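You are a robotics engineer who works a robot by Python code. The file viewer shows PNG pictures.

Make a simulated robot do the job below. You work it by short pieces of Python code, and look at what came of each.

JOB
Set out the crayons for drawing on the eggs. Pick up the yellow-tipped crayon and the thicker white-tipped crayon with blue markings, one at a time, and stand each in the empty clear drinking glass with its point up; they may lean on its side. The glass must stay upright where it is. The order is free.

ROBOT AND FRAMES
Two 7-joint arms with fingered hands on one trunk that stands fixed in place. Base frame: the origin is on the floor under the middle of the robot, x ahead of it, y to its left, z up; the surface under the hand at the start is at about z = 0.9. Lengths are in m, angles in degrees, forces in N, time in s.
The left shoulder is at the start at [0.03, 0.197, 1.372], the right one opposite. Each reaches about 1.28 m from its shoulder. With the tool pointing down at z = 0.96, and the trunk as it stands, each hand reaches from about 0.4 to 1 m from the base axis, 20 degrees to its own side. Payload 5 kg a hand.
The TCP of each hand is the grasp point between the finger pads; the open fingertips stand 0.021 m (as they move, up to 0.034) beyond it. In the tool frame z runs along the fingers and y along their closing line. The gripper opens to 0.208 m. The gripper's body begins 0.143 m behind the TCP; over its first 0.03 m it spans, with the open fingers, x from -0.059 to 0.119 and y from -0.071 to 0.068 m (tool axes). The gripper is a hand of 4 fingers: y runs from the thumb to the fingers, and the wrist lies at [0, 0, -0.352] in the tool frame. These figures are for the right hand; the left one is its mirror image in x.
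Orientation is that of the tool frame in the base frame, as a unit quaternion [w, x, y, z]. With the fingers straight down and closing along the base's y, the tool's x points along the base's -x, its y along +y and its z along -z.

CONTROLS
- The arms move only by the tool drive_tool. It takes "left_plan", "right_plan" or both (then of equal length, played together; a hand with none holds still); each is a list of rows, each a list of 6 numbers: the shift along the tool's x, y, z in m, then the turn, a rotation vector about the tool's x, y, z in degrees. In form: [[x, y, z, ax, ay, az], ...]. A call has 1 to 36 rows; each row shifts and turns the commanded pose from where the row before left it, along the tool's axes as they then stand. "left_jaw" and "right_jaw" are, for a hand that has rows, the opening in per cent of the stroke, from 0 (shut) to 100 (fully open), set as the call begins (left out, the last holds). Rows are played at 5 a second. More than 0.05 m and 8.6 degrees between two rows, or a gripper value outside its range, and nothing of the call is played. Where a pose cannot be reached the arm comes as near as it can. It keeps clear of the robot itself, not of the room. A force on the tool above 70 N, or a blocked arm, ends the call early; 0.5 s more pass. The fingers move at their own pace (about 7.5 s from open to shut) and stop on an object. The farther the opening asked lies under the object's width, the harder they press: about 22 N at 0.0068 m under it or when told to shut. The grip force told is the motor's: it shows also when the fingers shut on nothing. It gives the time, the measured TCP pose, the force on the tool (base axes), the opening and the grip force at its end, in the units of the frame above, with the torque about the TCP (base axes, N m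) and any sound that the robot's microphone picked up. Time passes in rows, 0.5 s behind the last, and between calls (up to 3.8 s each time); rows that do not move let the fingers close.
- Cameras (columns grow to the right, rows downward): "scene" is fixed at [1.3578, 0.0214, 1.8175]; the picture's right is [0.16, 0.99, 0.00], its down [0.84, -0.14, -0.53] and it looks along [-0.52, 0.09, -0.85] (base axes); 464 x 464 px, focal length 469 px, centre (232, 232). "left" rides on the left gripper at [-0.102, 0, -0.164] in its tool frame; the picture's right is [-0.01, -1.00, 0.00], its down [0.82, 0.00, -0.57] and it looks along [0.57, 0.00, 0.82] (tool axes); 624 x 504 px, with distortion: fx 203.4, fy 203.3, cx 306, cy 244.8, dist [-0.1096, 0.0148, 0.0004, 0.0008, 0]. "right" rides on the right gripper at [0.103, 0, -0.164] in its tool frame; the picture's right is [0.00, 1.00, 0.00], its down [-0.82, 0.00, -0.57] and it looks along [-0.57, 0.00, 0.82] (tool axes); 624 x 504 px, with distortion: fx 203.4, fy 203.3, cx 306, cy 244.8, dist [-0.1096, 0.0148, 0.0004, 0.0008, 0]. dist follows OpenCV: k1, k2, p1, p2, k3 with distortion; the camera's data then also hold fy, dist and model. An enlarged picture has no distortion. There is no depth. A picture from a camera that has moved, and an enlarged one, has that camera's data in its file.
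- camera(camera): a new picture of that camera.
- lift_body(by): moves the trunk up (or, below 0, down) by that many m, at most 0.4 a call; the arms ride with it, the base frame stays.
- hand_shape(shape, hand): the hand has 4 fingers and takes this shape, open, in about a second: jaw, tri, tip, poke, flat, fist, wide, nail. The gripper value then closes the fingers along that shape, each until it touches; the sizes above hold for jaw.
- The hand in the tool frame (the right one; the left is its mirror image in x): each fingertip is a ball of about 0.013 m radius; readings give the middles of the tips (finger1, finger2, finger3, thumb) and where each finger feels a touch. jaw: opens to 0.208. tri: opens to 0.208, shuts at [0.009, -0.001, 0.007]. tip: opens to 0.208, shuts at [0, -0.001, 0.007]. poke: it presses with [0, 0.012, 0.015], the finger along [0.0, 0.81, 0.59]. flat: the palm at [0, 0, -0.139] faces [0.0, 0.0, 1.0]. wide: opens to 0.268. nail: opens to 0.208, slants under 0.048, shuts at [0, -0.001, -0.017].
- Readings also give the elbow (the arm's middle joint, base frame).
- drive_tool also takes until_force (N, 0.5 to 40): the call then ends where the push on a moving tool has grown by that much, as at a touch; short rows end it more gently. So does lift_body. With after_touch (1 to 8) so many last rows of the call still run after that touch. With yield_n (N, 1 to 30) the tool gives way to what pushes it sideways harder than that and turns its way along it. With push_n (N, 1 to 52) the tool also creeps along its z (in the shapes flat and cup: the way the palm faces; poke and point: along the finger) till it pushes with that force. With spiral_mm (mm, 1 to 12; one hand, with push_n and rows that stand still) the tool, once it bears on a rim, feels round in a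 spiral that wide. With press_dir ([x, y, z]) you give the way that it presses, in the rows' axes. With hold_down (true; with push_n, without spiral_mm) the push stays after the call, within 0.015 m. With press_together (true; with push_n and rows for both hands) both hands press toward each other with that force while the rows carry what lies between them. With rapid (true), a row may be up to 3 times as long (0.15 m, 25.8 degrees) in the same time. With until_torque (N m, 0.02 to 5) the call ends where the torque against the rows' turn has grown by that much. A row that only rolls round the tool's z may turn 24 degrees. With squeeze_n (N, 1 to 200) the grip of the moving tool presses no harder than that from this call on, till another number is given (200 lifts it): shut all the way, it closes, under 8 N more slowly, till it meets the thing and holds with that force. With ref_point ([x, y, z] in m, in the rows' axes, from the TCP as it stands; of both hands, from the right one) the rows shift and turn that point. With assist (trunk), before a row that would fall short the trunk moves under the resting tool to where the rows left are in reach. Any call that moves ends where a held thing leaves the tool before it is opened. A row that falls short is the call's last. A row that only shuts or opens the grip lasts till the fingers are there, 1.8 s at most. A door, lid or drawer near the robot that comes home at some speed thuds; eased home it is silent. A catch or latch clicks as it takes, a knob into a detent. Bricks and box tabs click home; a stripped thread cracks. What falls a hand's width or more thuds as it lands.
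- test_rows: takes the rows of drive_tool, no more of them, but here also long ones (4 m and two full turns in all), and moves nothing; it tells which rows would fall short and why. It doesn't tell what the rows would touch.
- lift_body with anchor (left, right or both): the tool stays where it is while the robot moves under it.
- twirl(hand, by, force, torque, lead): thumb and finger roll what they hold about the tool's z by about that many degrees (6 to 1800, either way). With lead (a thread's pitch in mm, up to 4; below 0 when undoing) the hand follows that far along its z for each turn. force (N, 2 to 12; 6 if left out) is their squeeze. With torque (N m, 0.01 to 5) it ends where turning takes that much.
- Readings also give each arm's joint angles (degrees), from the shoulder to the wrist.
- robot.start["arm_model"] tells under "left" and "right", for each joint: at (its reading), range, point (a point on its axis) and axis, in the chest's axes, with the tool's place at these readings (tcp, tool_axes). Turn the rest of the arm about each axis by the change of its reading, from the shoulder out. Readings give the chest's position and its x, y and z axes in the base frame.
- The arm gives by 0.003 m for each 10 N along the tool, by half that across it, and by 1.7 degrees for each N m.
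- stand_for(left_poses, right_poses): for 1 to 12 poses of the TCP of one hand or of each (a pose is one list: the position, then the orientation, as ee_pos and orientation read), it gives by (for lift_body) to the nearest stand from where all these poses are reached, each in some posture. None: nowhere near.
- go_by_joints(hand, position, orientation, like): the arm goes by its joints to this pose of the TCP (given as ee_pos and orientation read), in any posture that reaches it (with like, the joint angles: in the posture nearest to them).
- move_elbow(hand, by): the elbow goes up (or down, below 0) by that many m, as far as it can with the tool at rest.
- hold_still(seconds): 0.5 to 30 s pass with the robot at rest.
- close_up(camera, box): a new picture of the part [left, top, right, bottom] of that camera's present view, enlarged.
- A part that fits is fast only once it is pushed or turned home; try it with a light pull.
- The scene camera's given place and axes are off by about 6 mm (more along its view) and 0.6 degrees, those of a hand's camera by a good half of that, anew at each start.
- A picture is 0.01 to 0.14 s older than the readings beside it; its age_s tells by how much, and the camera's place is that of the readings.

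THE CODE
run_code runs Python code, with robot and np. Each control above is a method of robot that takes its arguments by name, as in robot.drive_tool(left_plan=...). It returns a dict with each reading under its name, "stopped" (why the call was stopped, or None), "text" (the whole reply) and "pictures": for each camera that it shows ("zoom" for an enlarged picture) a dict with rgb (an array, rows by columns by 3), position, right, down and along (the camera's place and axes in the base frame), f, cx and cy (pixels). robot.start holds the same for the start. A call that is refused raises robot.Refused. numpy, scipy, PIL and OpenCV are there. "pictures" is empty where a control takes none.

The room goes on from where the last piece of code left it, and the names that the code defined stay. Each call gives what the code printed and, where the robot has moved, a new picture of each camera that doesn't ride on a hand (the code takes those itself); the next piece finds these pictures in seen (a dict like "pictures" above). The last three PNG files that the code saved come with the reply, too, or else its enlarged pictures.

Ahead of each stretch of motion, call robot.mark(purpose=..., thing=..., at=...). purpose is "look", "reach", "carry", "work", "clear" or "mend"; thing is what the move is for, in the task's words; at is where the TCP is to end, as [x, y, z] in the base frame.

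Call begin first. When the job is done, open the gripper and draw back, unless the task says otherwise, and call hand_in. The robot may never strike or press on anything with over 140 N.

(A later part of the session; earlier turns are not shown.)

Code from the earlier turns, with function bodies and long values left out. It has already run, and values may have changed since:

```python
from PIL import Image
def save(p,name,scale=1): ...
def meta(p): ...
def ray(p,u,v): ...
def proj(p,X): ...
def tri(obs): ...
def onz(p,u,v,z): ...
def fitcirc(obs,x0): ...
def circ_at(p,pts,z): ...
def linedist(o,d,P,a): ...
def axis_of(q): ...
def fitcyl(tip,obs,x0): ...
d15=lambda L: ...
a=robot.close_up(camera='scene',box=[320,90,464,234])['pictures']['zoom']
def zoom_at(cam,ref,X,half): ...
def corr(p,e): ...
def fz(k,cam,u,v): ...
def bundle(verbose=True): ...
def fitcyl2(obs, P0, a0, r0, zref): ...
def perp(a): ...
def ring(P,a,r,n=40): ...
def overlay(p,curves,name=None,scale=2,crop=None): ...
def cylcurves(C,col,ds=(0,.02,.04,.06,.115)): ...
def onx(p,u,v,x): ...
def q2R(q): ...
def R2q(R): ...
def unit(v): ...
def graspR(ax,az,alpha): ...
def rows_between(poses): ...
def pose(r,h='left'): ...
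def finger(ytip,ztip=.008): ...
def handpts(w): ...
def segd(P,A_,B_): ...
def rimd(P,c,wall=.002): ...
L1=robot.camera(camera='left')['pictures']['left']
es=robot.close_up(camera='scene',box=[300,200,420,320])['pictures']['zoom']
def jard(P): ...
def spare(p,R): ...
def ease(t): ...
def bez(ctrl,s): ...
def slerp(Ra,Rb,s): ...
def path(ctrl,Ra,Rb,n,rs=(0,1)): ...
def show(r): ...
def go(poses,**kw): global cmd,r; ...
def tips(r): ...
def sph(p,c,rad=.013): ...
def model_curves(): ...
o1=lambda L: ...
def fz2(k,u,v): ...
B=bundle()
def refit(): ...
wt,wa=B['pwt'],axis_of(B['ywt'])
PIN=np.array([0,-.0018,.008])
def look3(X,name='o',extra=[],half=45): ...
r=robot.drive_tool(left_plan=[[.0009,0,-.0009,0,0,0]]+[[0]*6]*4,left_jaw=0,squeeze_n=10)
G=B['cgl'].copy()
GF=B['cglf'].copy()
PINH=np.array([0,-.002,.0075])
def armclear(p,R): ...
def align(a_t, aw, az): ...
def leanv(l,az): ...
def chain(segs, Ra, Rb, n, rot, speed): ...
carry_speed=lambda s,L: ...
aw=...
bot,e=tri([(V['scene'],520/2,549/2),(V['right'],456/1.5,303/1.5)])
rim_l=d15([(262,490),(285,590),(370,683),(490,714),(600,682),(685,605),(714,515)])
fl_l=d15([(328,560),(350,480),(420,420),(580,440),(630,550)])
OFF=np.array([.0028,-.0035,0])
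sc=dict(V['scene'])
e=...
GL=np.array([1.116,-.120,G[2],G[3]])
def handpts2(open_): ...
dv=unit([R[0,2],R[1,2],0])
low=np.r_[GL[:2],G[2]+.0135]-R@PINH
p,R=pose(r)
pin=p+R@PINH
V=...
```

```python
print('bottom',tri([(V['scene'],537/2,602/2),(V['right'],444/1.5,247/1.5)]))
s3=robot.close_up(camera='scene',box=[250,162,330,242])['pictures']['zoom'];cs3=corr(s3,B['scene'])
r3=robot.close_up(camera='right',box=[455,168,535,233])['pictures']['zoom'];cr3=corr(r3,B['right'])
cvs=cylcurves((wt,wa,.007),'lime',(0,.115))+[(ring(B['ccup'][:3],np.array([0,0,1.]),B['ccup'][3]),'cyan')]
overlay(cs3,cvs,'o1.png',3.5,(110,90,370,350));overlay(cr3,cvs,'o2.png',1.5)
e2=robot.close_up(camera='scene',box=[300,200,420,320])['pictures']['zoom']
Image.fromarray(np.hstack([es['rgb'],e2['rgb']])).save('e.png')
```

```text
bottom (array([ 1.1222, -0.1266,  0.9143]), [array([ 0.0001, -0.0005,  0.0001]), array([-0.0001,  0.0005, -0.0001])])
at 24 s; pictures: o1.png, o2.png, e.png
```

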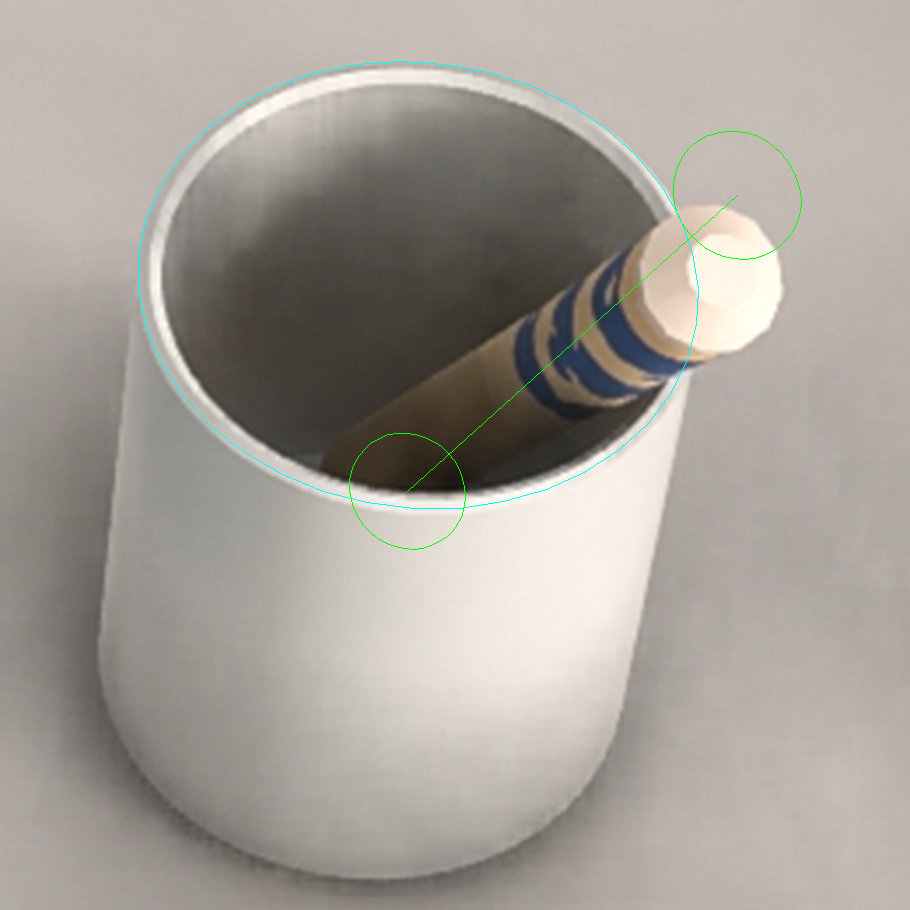

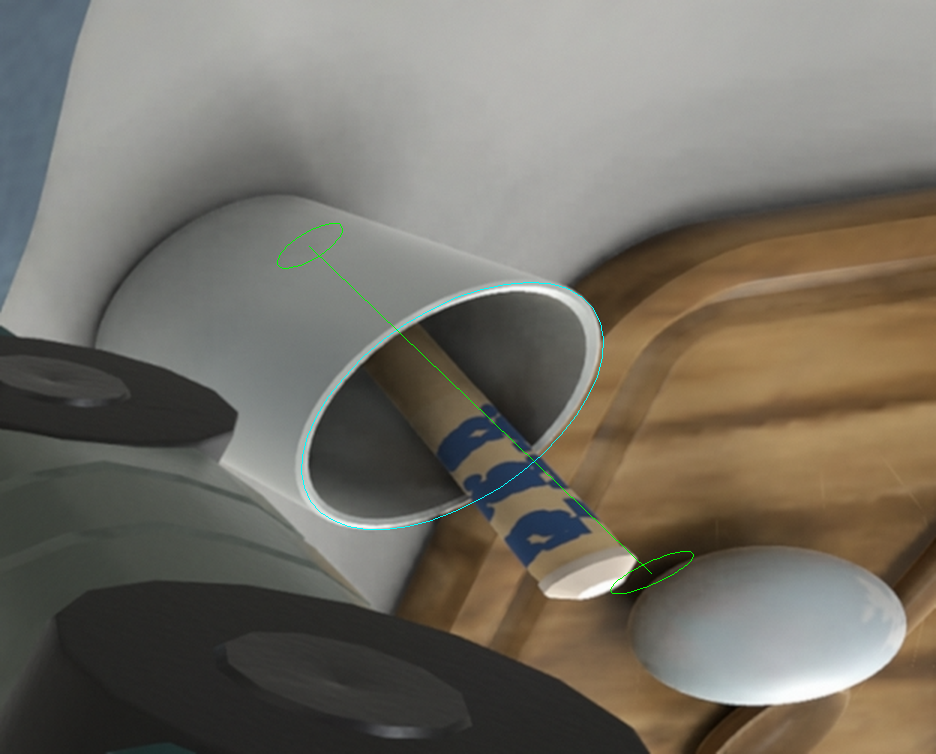

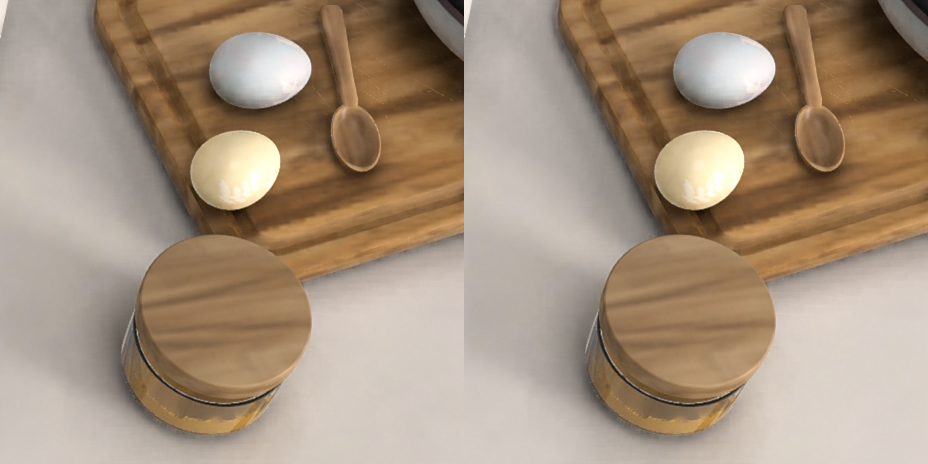

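```python
f35=lambda L:[(110+u/3.5,90+v/3.5) for u,v in L]
wt,e=tri([(cs3,*f35([(723,270)])[0]),(cr3,606/1.5,589/1.5)]);print(wt,e)
WOBS=[(cs3,f35([(380,413),(470,352),(560,293),(620,252)]),f35([(490,468),(560,431),(640,392),(700,364)])),(cr3,d15([(368,368),(437,450),(527,566)]),d15([(420,323),(495,405),(600,524)]))]
F=fitcyl2(WOBS,wt,[.45,.15],.007,wt[2]);print(F)
wt,wa=F[0],F[1];print('tilt',np.degrees(np.arccos(wa[2])),'az',np.degrees(np.arctan2(wa[1],wa[0])),'bottom',wt-wa*(wt[2]-.908)/wa[2]-np.r_[B['ccup'][:2],0],(wt[2]-.908)/wa[2])
BOWL,e=fitcirc([(corr(a,B['scene']),[(u/2,v/2) for u,v in [(770,381),(640,413),(560,490),(540,570),(580,700),(700,810),(870,850),(900,405)]]),(corr(L1,B['left']),d15([(305,149),(240,185),(224,235),(250,305),(360,356),(420,315),(432,265),(400,190)]))],[.8,.56,.98,.1]);print('bowl',BOWL,e)
SP=np.array([[-0.0377, 0.1631, -0.019],[0.0373, 0.1627, -0.0194],[-.037,.14,0],[.037,.14,0]])
for az in (80,90,100,110):
    Rw=graspR(wa,az,42);pw=wt-wa*.015-Rw@PIN;Q=pw+SP@Rw.T
    print(az,Rw[:,2],np.round(spare(pw,Rw),3),'bowl',(rimd(Q,BOWL)-.013).min().round(3),'low',Q[:,2].min().round(3),'rim',[round(1000*(rimd(pw+H[:,:3]@Rw.T,B['ccup'])-H[:,3]).min(),1) for H in (handpts2(0.003),handpts2(.022))],'wrist',pw-.352*Rw[:,2])
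```

```text
[0.778  0.2618 1.0095] [array([-0.    ,  0.0001,  0.    ]), array([ 0.    , -0.0001, -0.    ])]
(array([0.7783, 0.2611, 1.0095]), array([0.4419, 0.1395, 0.8861]), np.float64(0.006570366846526616), array([-0.7, -0.1,  0.2,  0.6,  0.7,  0.4, -0.3, -0.9,  0.2,  0.3, -0.5,
       -0.5,  0.1,  0.3]))
tilt 27.60843453471141 az 17.517244433121878 bottom [-0.0215  0.0061  0.908 ] 0.1145912028963913
bowl [0.797  0.5896 0.9833 0.1016] 0.0034855042262619956
80 [ 0.2611 -0.2732 -0.9258] [0.004 0.117] bowl 0.052 low 0.959 rim [np.float64(8.5), np.float64(13.7)] wrist [0.6779 0.3591 1.3291]
90 [ 0.2718 -0.1496 -0.9506] [0.018 0.142] bowl 0.052 low 0.972 rim [np.float64(8.9), np.float64(12.7)] wrist [0.6738 0.3147 1.3382]
100 [ 0.2605 -0.0211 -0.9652] [0.042 0.168] bowl 0.059 low 0.985 rim [np.float64(9.3), np.float64(9.8)] wrist [0.6775 0.2684 1.3436]
110 [ 0.2265  0.1058 -0.9682] [0.067 0.192] bowl 0.077 low 0.998 rim [np.float64(7.2), np.float64(7.2)] wrist [0.6895 0.2226 1.3449]
at 24 s; pictures: none, as the robot has not moved
```

```python
p,R=pose(r);up=p+np.array([-.006,.004,.065])
robot.mark(purpose='clear',thing='yellow-tipped crayon',at=[float(v) for v in up])
go([(p,R)]*2+path([p,p+[0,0,.045],up],R,R,8),left_jaw=15)
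V=look3(np.r_[G[:2],.97],half=50)
```

```text
clock: 27.6
left_ee_pos: [1.1074, -0.1105, 1.0756]
left_orientation: [0.391, 0.251, 0.877, -0.124]
left_ft_force: [0.1, 0.8, -0.3]
left_moment: [-0.06, 0.03, 0.02]
left_gripper_width: 0.0311
left_gripper_force: 0.0
left_shape: tip
left_fingertips: [[-0.037, 0.1634, -0.02], [-0.0002, 0.0285, 0.0088], [0.0373, 0.1653, -0.0197], [-0.0002, -0.0308, 0.0051]]
left_joint angles: [-6.2, 73.0, 6.4, 50.8, -2.2, 16.4, 58.5]
left_elbow: [0.4957, 0.1802, 1.4838]
left joints allow a turn about the tool's z of: [260.0, -150.0]
trunk travel left (down, up): [-0.225, 0.265]
chest position: [0.0063, -0.0004, 1.3705]
stopped None
err [ 0.0021  0.0011 -0.0003] [0. 0. 0.]
at 28 s; pictures: scene, o0.png, o1.png, o2.png
```

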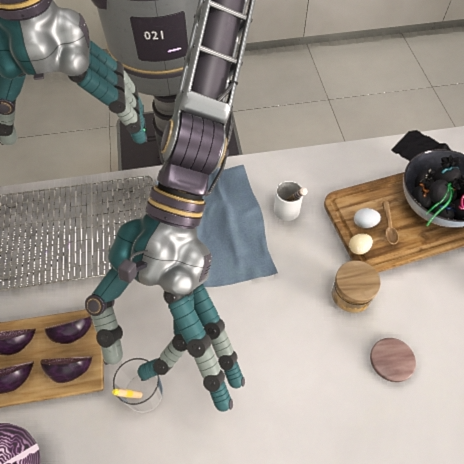

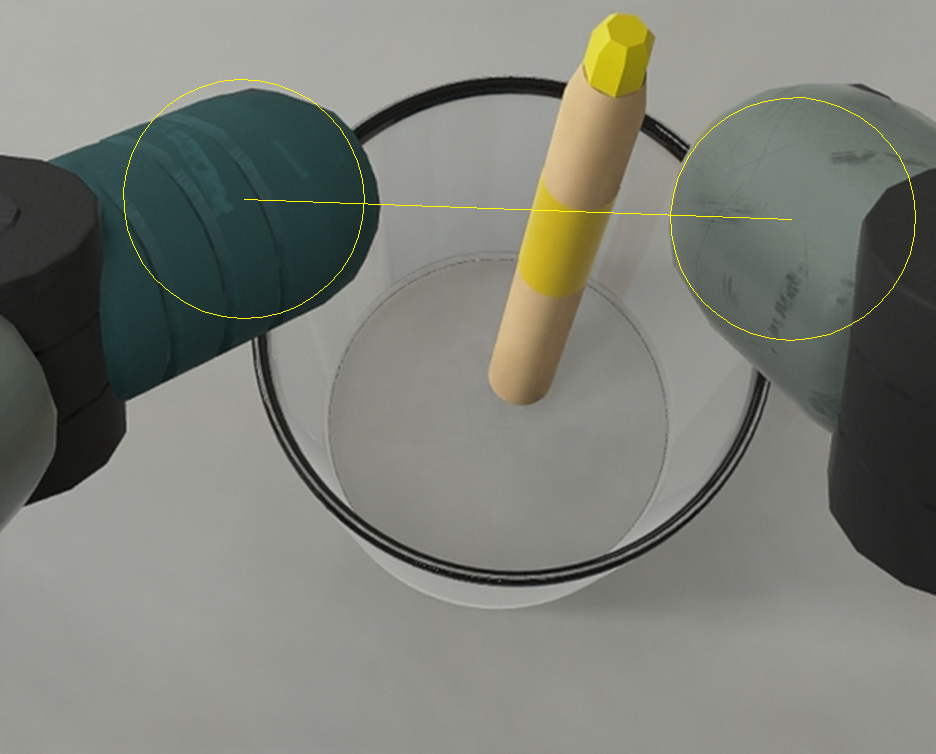

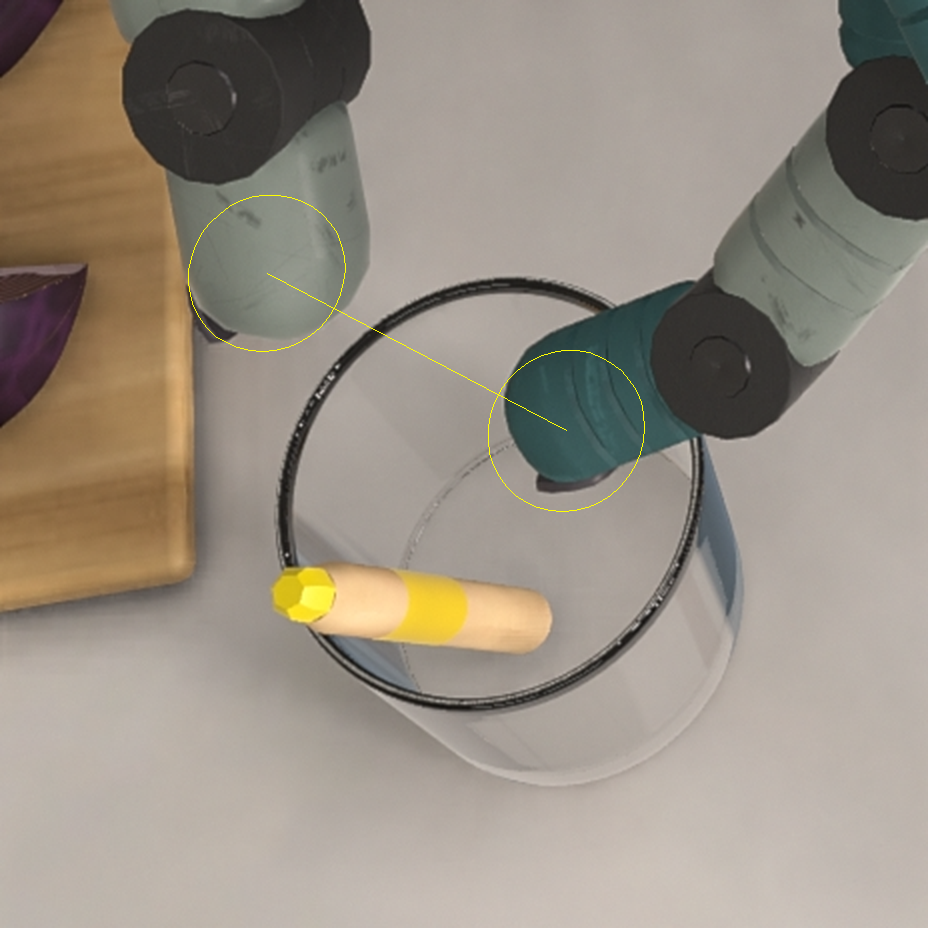

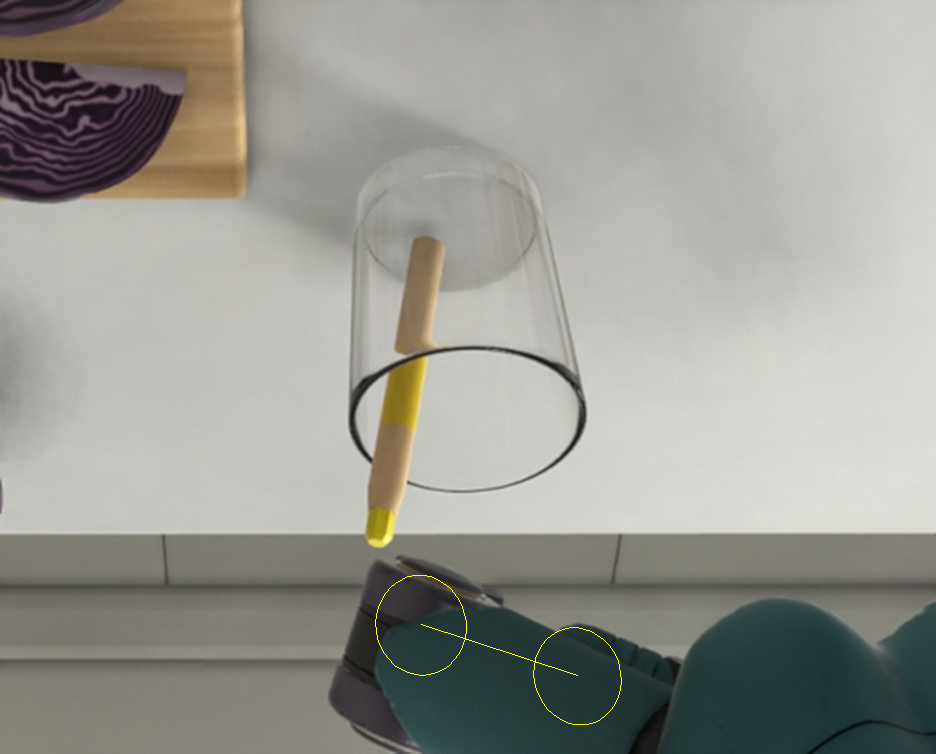

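```python
VY=V
ytop,e=tri([(V['scene'],288/2,594/2),(V['right'],378/1.5,542/1.5)]);ybot,e2_=tri([(V['scene'],520/2,622/2),(V['right'],429/1.5,247/1.5)]);print(ytop,ybot,e,e2_)
p,R=pose(r)
Rw=graspR(wa,102,42);pw=wt-wa*.016-Rw@PIN
app=unit(.5*wa-.5*Rw[:,2]);pre=pw+app*.05
reach_speed=lambda s,L:np.minimum(np.minimum(np.sqrt(2*.25*s),.2),np.sqrt(2*.16*(L-s)))+.003
P=chain([[p,p+[-.06,.06,.035],pre+app*.075,pre]],R,Rw,20,(0,-.03),reach_speed)
rows=np.array(rows_between(P));print(np.linalg.norm(rows[:,:3],axis=1).round(3),np.linalg.norm(rows[:,3:],axis=1).max())
print('min arm clearance',min(armclear(*q)[0] for q in P),'spare',np.min([spare(*q) for q in P],0))
t=robot.test_rows(left_plan=rows_between(P+[(pw,Rw)]))['text'];print(t)
if t.startswith('every row'):
    robot.mark(purpose='reach',thing='white-tipped crayon with blue markings',at=[float(v) for v in pw])
    go(P)
    V=look3(wt,extra=cylcurves((wt,wa,.0072),'red',(0,.016,.115))+[(ring(B['ccup'][:3],np.array([0,0,1.]),B['ccup'][3]),'cyan')],half=52)
```

```text
[ 1.1346 -0.1479  1.0218] [ 1.1181 -0.1253  0.9144] [array([ 0.    , -0.0002,  0.    ]), array([-0.    ,  0.0002, -0.    ])] [array([ 0.    , -0.0002,  0.    ]), array([-0.    ,  0.0002, -0.    ])]
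[0.006 0.014 0.022 0.029 0.035 0.035 0.035 0.035 0.035 0.035 0.035 0.035
 0.035 0.034 0.029 0.024 0.019 0.014 0.009 0.004] 4.842713922101898
min arm clearance 0.05755699803998271 spare [0.0869 0.1048]
every row is in reach
left fingertips at the last pose, as now bent (base frame): [[0.762, 0.427, 1.025], [0.763, 0.287, 0.994], [0.692, 0.412, 1.006], [0.775, 0.229, 1.001]]
clock: 32.4
left_ee_pos: [0.7729, 0.2624, 1.0527]
left_orientation: [0.125, -0.109, 0.986, -0.012]
left_ft_force: [0.3, -0.1, -0.2]
left_moment: [0.06, 0.01, 0.02]
left_gripper_width: 0.0313
left_gripper_force: 0.1
left_shape: tip
left_fingertips: [[-0.037, 0.1634, -0.02], [-0.0002, 0.0285, 0.0088], [0.0373, 0.1653, -0.0197], [-0.0002, -0.0308, 0.0051]]
left_joint angles: [-18.4, 41.8, -31.3, 101.2, 3.4, 24.5, 94.2]
left_elbow: [0.367, 0.2289, 1.712]
left joints allow a turn about the tool's z of: [320.0, -120.0]
trunk travel left (down, up): [-0.225, 0.265]
chest position: [0.006, -0.0008, 1.3695]
stopped None
err [-0.0009 -0.0018  0.0001] [-0.122   0.3757  0.2347]
at 32 s; pictures: scene, o0.png, o1.png, o2.png
```

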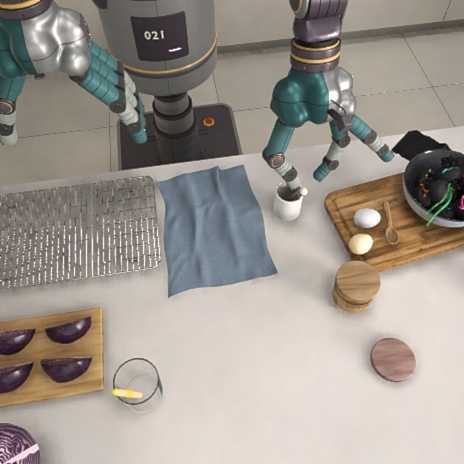

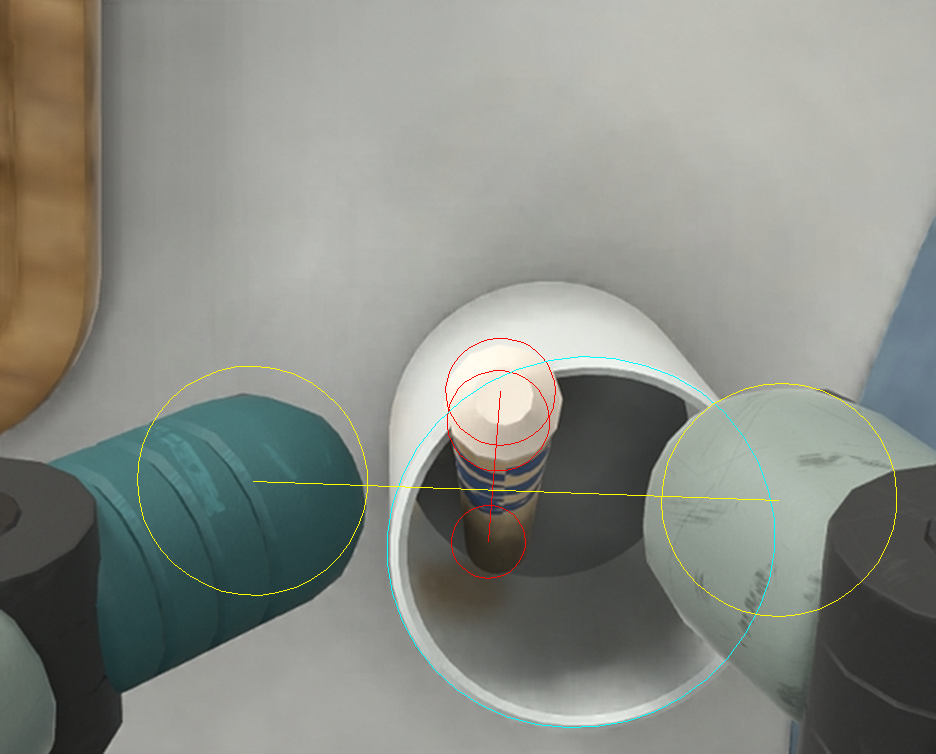

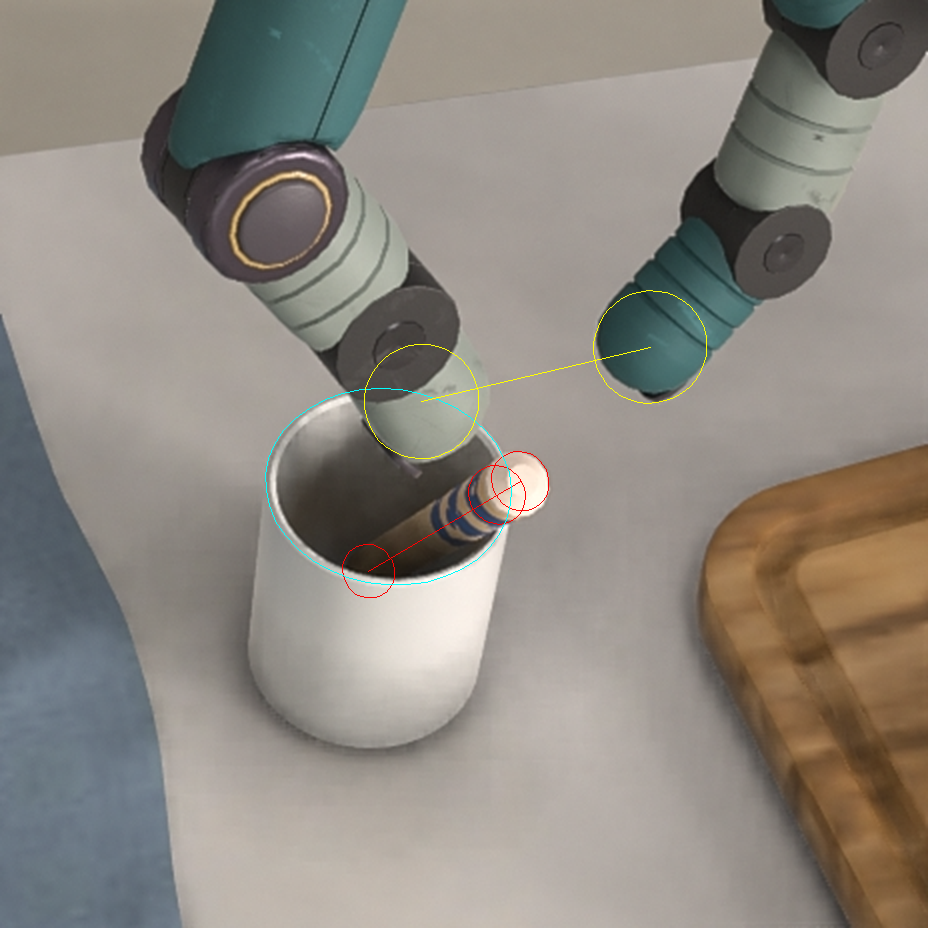

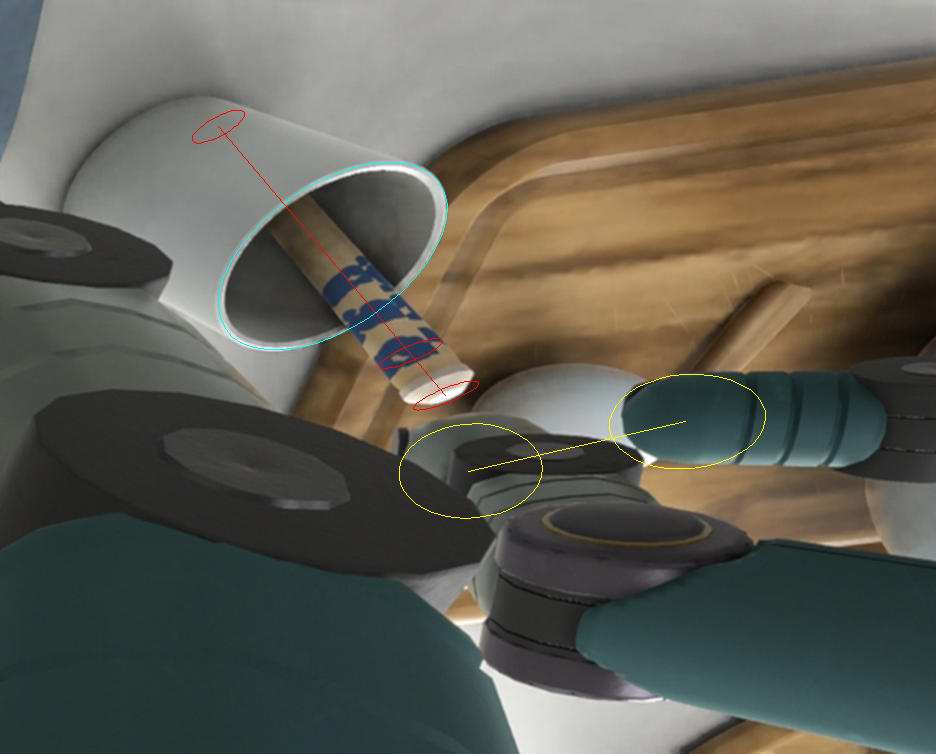

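```python
p,R=pose(r);c=V['left']
def atdist(c,u,v,X):
    o,d=ray(c,u,v);return o+d*np.linalg.norm(X-o)
Xp=atdist(c,504/1.5,510/1.5,p+R@PIN);Xg=atdist(c,503/1.5,427/1.5,wt-wa*.016)
print(Xg-Xp,wt-wa*.016-(p+R@PIN))
pw=p+Xg-Xp
robot.mark(purpose='reach',thing='white-tipped crayon with blue markings',at=[float(v) for v in pw])
go(path([p,pw],R,R,8),until_force=5)
V=look3(wt-wa*.016,extra=[(ring(wt-.016*wa,wa,.0072),'red')])
```

```text
[-0.002  -0.0038 -0.05  ] [-0.0041 -0.0018 -0.0497]
clock: 35.0
left_ee_pos: [0.7707, 0.2596, 1.004]
left_orientation: [0.125, -0.109, 0.986, -0.012]
left_ft_force: [0.1, 0.5, -1.0]
left_moment: [0.0, 0.0, -0.02]
left_gripper_width: 0.0313
left_gripper_force: 0.0
left_shape: tip
left_fingertips: [[-0.037, 0.1634, -0.02], [-0.0002, 0.0285, 0.0088], [0.0373, 0.1653, -0.0197], [-0.0002, -0.0308, 0.0051]]
left_joint angles: [-15.9, 45.8, -29.5, 101.5, 4.8, 20.0, 93.2]
left_elbow: [0.3901, 0.2271, 1.6878]
left joints allow a turn about the tool's z of: [320.0, -130.0]
trunk travel left (down, up): [-0.225, 0.265]
chest position: [0.0061, -0.0008, 1.3695]
stopped None
err [-0.0002  0.001   0.0013] [0. 0. 0.]
at 35 s; pictures: scene, o0.png, o1.png, o2.png
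```

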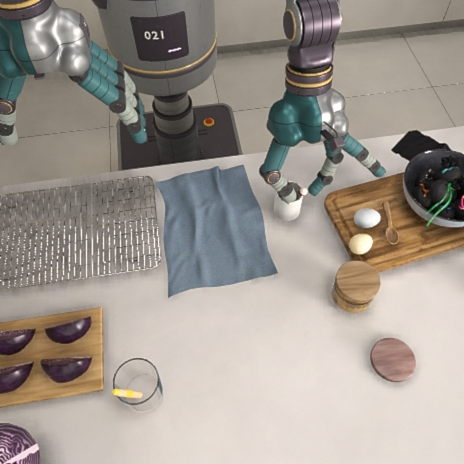

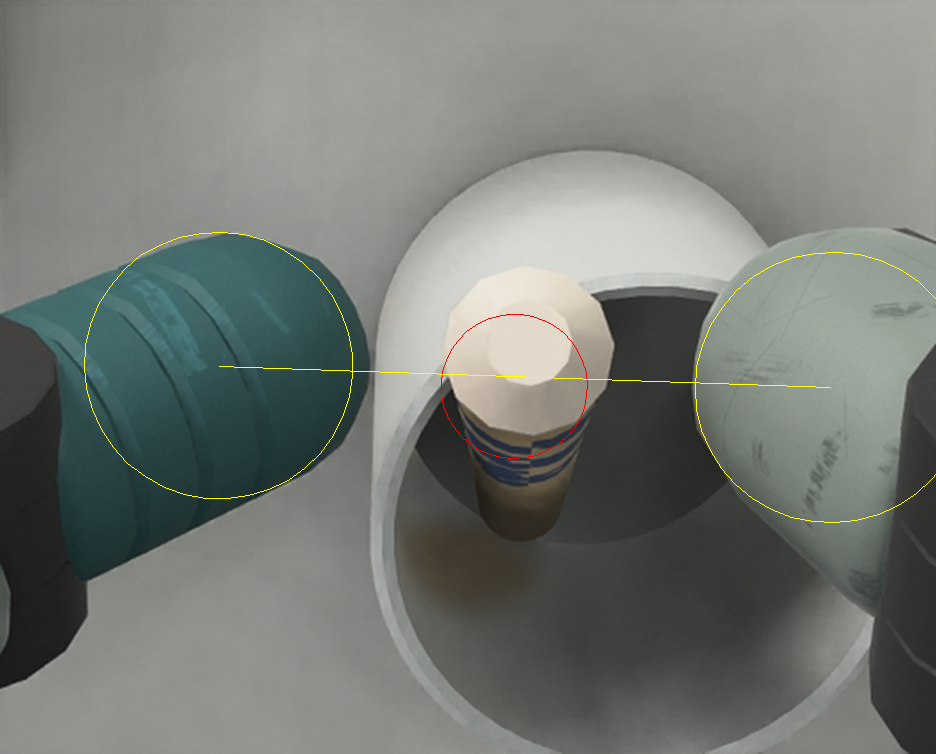

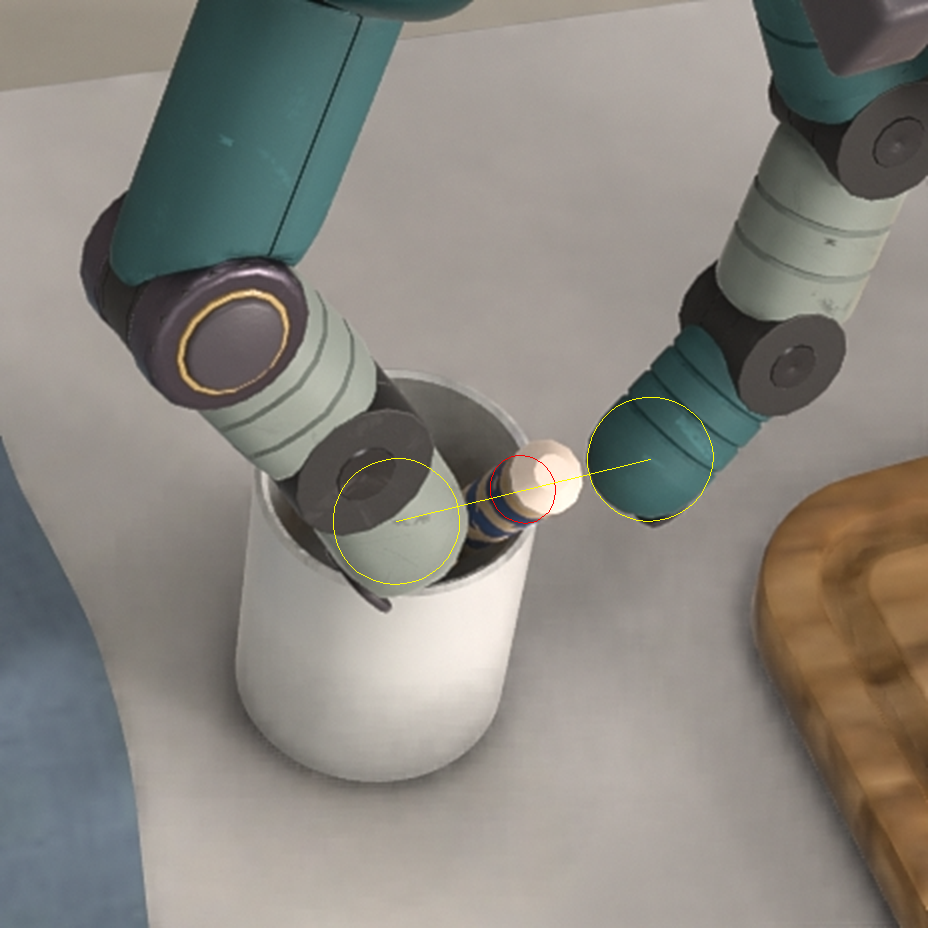

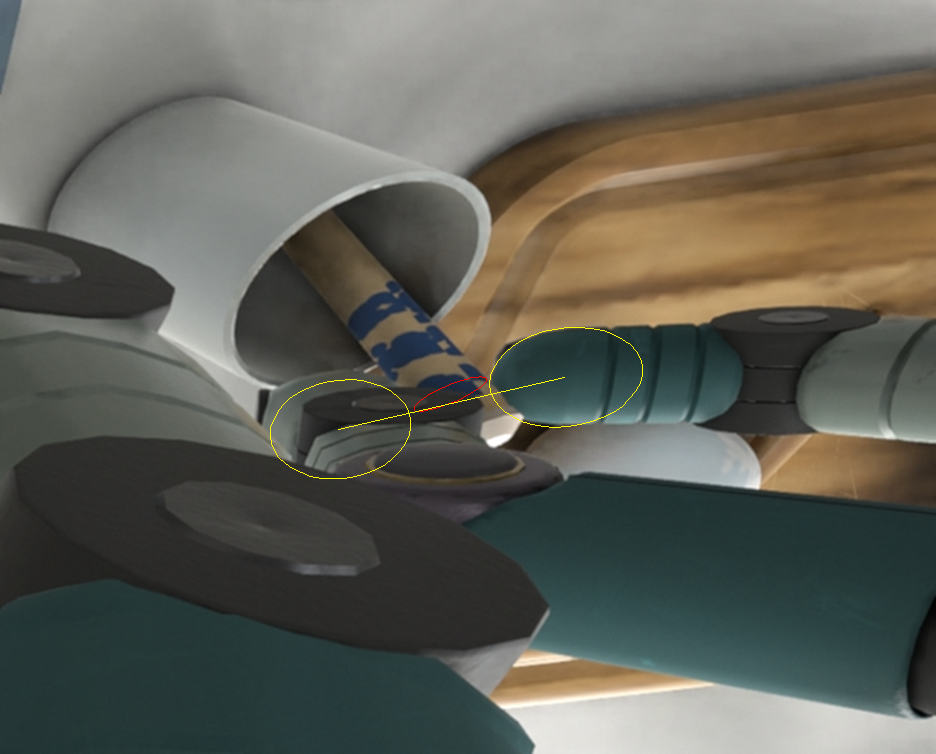

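```python
r=robot.drive_tool(left_plan=[[0]*6]*5,left_jaw=0,squeeze_n=10);show(r)
V=look3(wt-wa*.016,extra=[(ring(wt-.016*wa,wa,.0072),'red')])
p,R=pose(r);w_t=R.T@wa;print(w_t)
```

```text
clock: 37.4
left_ee_pos: [0.7706, 0.2594, 1.0041]
left_orientation: [0.125, -0.109, 0.986, -0.012]
left_ft_force: [0.6, 0.0, 0.4]
left_mean force: [-0.02, -0.14, 0.01]
left_moment: [0.01, 0.01, 0.01]
left_gripper_width: 0.0123
left_gripper_force: 10.0
left_shape: tip
left_fingertips: [[-0.0371, 0.1268, 0.0049], [-0.0003, 0.0147, 0.0079], [0.0368, 0.1255, 0.0049], [0.0009, -0.0218, 0.0051]]
left_touch: [-, [-0.0008, 0.0048, 0.0075], -, [-0.0004, -0.0096, 0.0059]]
left_joint angles: [-15.9, 45.8, -29.4, 101.5, 4.8, 20.0, 93.2]
left_elbow: [0.3901, 0.2271, 1.6878]
left joints allow a turn about the tool's z of: [320.0, -130.0]
trunk travel left (down, up): [-0.225, 0.265]
chest position: [0.006, -0.0008, 1.3695]
stopped None
[-0.6642 -0.0027 -0.7476]
at 37 s; pictures: scene, o0.png, o1.png, o2.png
```

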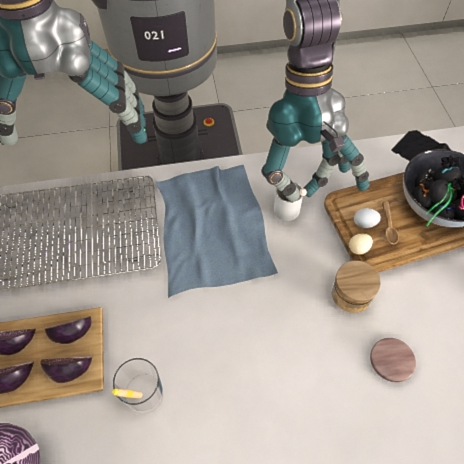

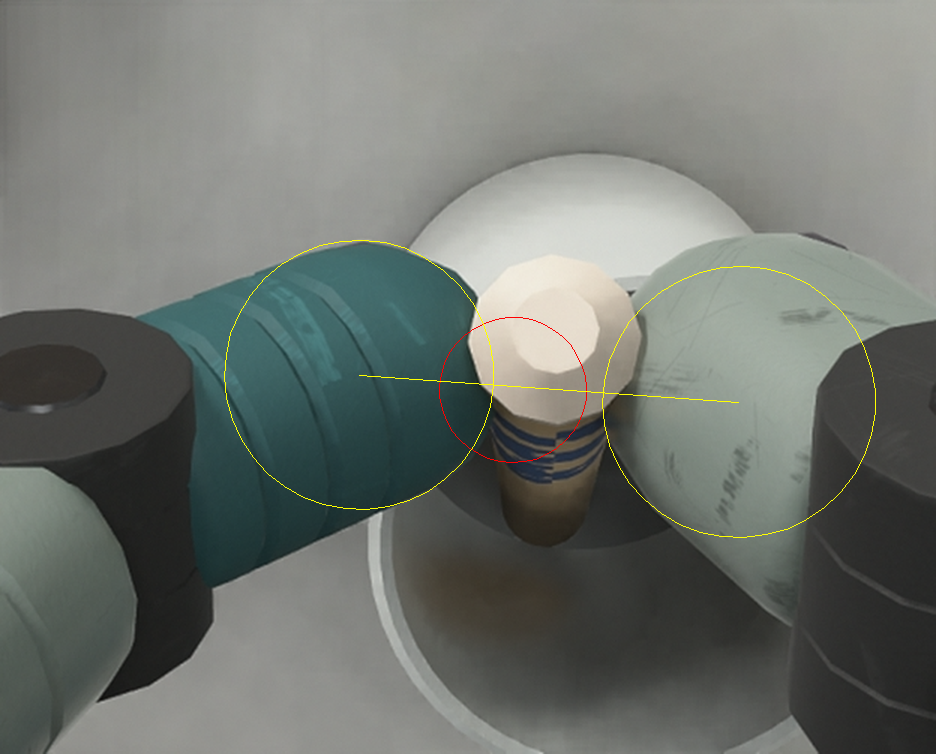

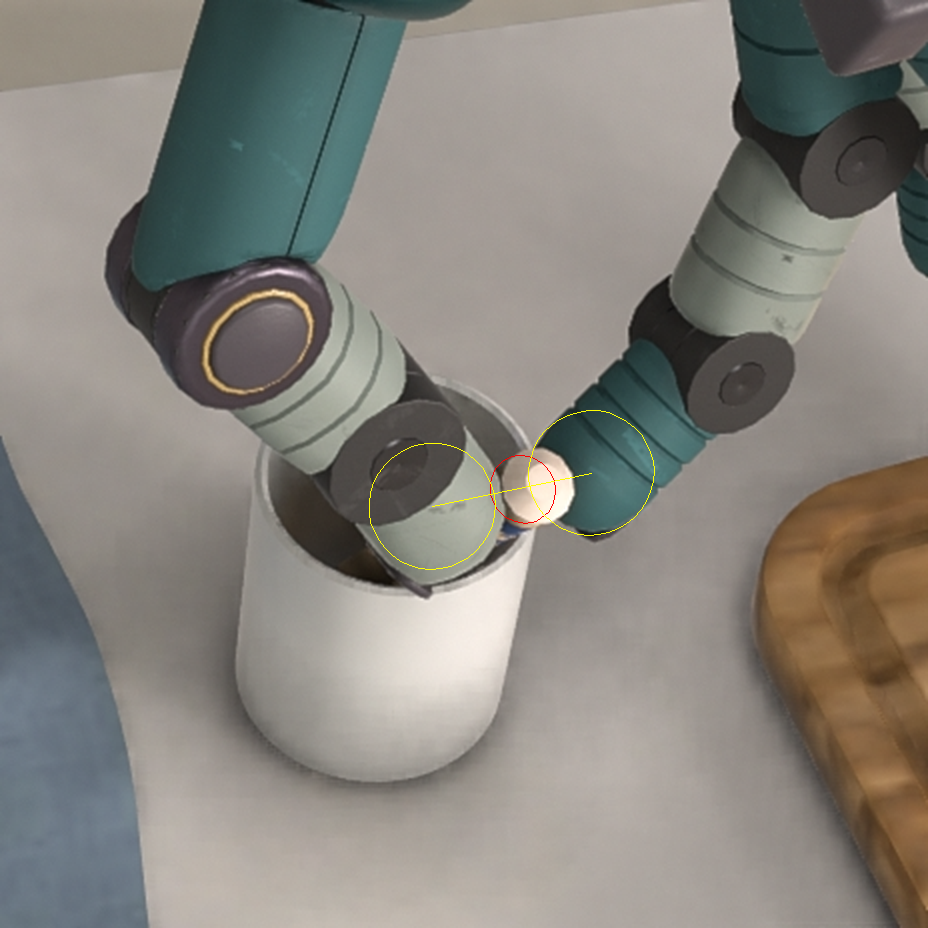

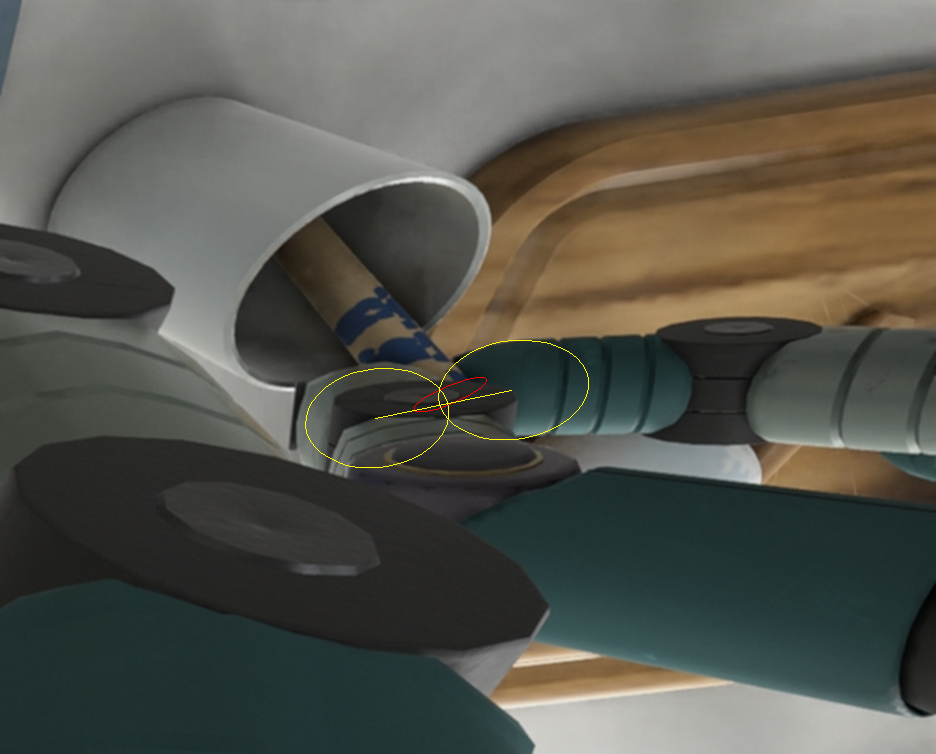

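```python
def handpts2(open_):
    out=[]
    for tipc,j,rad,sg in (((.0153,.0085),(.040,-.016),.014,1),((-.0211,.0057),(-.037,-.023),.016,-1)):
        for t in np.linspace(0,1,10):
            q=np.array(tipc)*(1-t)+np.array(j)*t;out.append([0,q[0]+sg*open_/2,q[1],rad-.001*(1-t)])
        for x in (-.015,0,.015):
            for an in np.linspace(0,2*np.pi,24): out.append([x,j[0]+sg*open_/2+(rad-.001)*np.cos(an),j[1]+(rad-.001)*np.sin(an),0])
    return np.array(out)
PINH=np.array([0,-.0028,.007]);LW=.099
aw=leanv(10,148);Rp=align(w_t,aw,58)
botT=np.array([1.1097,-.1086,GF[2]+.002])+OFF
low=botT+aw*LW-Rp@PINH
print('low',low,'rim clearance',[round(1000*(rimd(low+H[:,:3]@Rp.T,GL)-H[:,3]).min(),1) for H in (handpts2(0),handpts2(.012),handpts2(.018))],
      'yellow',[round(1000*(segd(low+H[:,:3]@Rp.T,ybot+OFF,ytop+OFF)-H[:,3]-.006).min(),1) for H in (handpts2(0),handpts2(.018))],armclear(low,Rp))
top=low+[0,0,.108]
ex=unit(wa+[0,0,.04]);p1=p+ex*.09
P=chain([[p,p1],[p1,p1+ex*.08,top+[-.06,.08,.025],top]],R,Rp,30,(.09,-.03),carry_speed)
rows=np.array(rows_between(P));print(np.linalg.norm(rows[:,:3],axis=1).max(),np.linalg.norm(rows[:,3:],axis=1).max())
print('min arm clearance',min(armclear(*q)[0] for q in P))
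print(np.array([q[0]+q[1]@(PINH-w_t*LW) for q in P])[8::2])
t=robot.test_rows(left_plan=rows_between(P+[(low,Rp)]))['text'];print(t)
if t.startswith('every row'):
    robot.mark(purpose='carry',thing='white-tipped crayon with blue markings',at=[float(v) for v in low])
    go(P)
    p,R=pose(r);pin=p+R@PINH;aw=R@w_t
    ex_c=[(ring(pin+aw*d,aw,.0062),'red') for d in (.016,-LW)]+[(ring(G[:3],np.array([0,0,1.]),G[3]),'cyan'),(ring(GF[:3],np.array([0,0,1.]),GF[3]),'cyan')]
    V=look3(pin-aw*.09,extra=ex_c,half=55)
```

```text
low [ 1.0948 -0.0977  1.0174] rim clearance [np.float64(6.5), np.float64(5.9), np.float64(5.9)] yellow [np.float64(35.6), np.float64(36.4)] (np.float64(0.04933218627131829), np.float64(0.8550784095837085))
0.029679841942412785 4.602159783723261
min arm clearance 0.07562402042784663
[[ 0.7606  0.2528  0.9756]
 [ 0.7748  0.2546  1.0002]
 [ 0.8021  0.2366  1.0192]
 [ 0.8388  0.2027  1.0303]
 [ 0.8829  0.1584  1.0361]
 [ 0.9273  0.1116  1.0383]
 [ 0.9715  0.0631  1.0386]
 [ 1.0145  0.0132  1.0377]
 [ 1.0555 -0.0371  1.0351]
 [ 1.087  -0.0775  1.0309]
 [ 1.1053 -0.1023  1.0262]
 [ 1.1125 -0.1121  1.0235]]
every row is in reach
left fingertips at the last pose, as now bent (base frame): [[1.185, -0.005, 1.044], [1.108, -0.089, 1.012], [1.146, 0.019, 0.986], [1.086, -0.119, 1.014]]
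clock: 38.8
left_ee_pos: [0.7917, 0.2667, 1.0492]
left_orientation: [0.126, -0.109, 0.986, -0.01]
left_ft_force: [0.1, 0.6, 0.8]
left_moment: [-0.06, 0.01, -0.03]
left_gripper_width: 0.0021
left_gripper_force: 0.0
left_shape: tip
left_fingertips: [[-0.0369, 0.1643, -0.02], [0.0002, 0.01, 0.008], [0.0372, 0.1639, -0.0199], [-0.0001, -0.0191, 0.005]]
left_joint angles: [-17.1, 43.8, -30.9, 97.6, 4.4, 26.2, 93.3]
left_elbow: [0.3769, 0.2294, 1.6975]
left joints allow a turn about the tool's z of: [320.0, -120.0]
trunk travel left (down, up): [-0.225, 0.265]
chest position: [0.0059, -0.0008, 1.3696]
stopped in row 7 (left hand): the held thing left the tool; the commanded pose is now the measured one
stopped stopped in row 7 (left hand): the held thing left the tool; the commanded pose is now the measured one
err [-0.3031  0.3644 -0.0762] [ 4.0702 38.081  41.7587]
at 39 s; pictures: scene, o0.png, o1.png, o2.png
```

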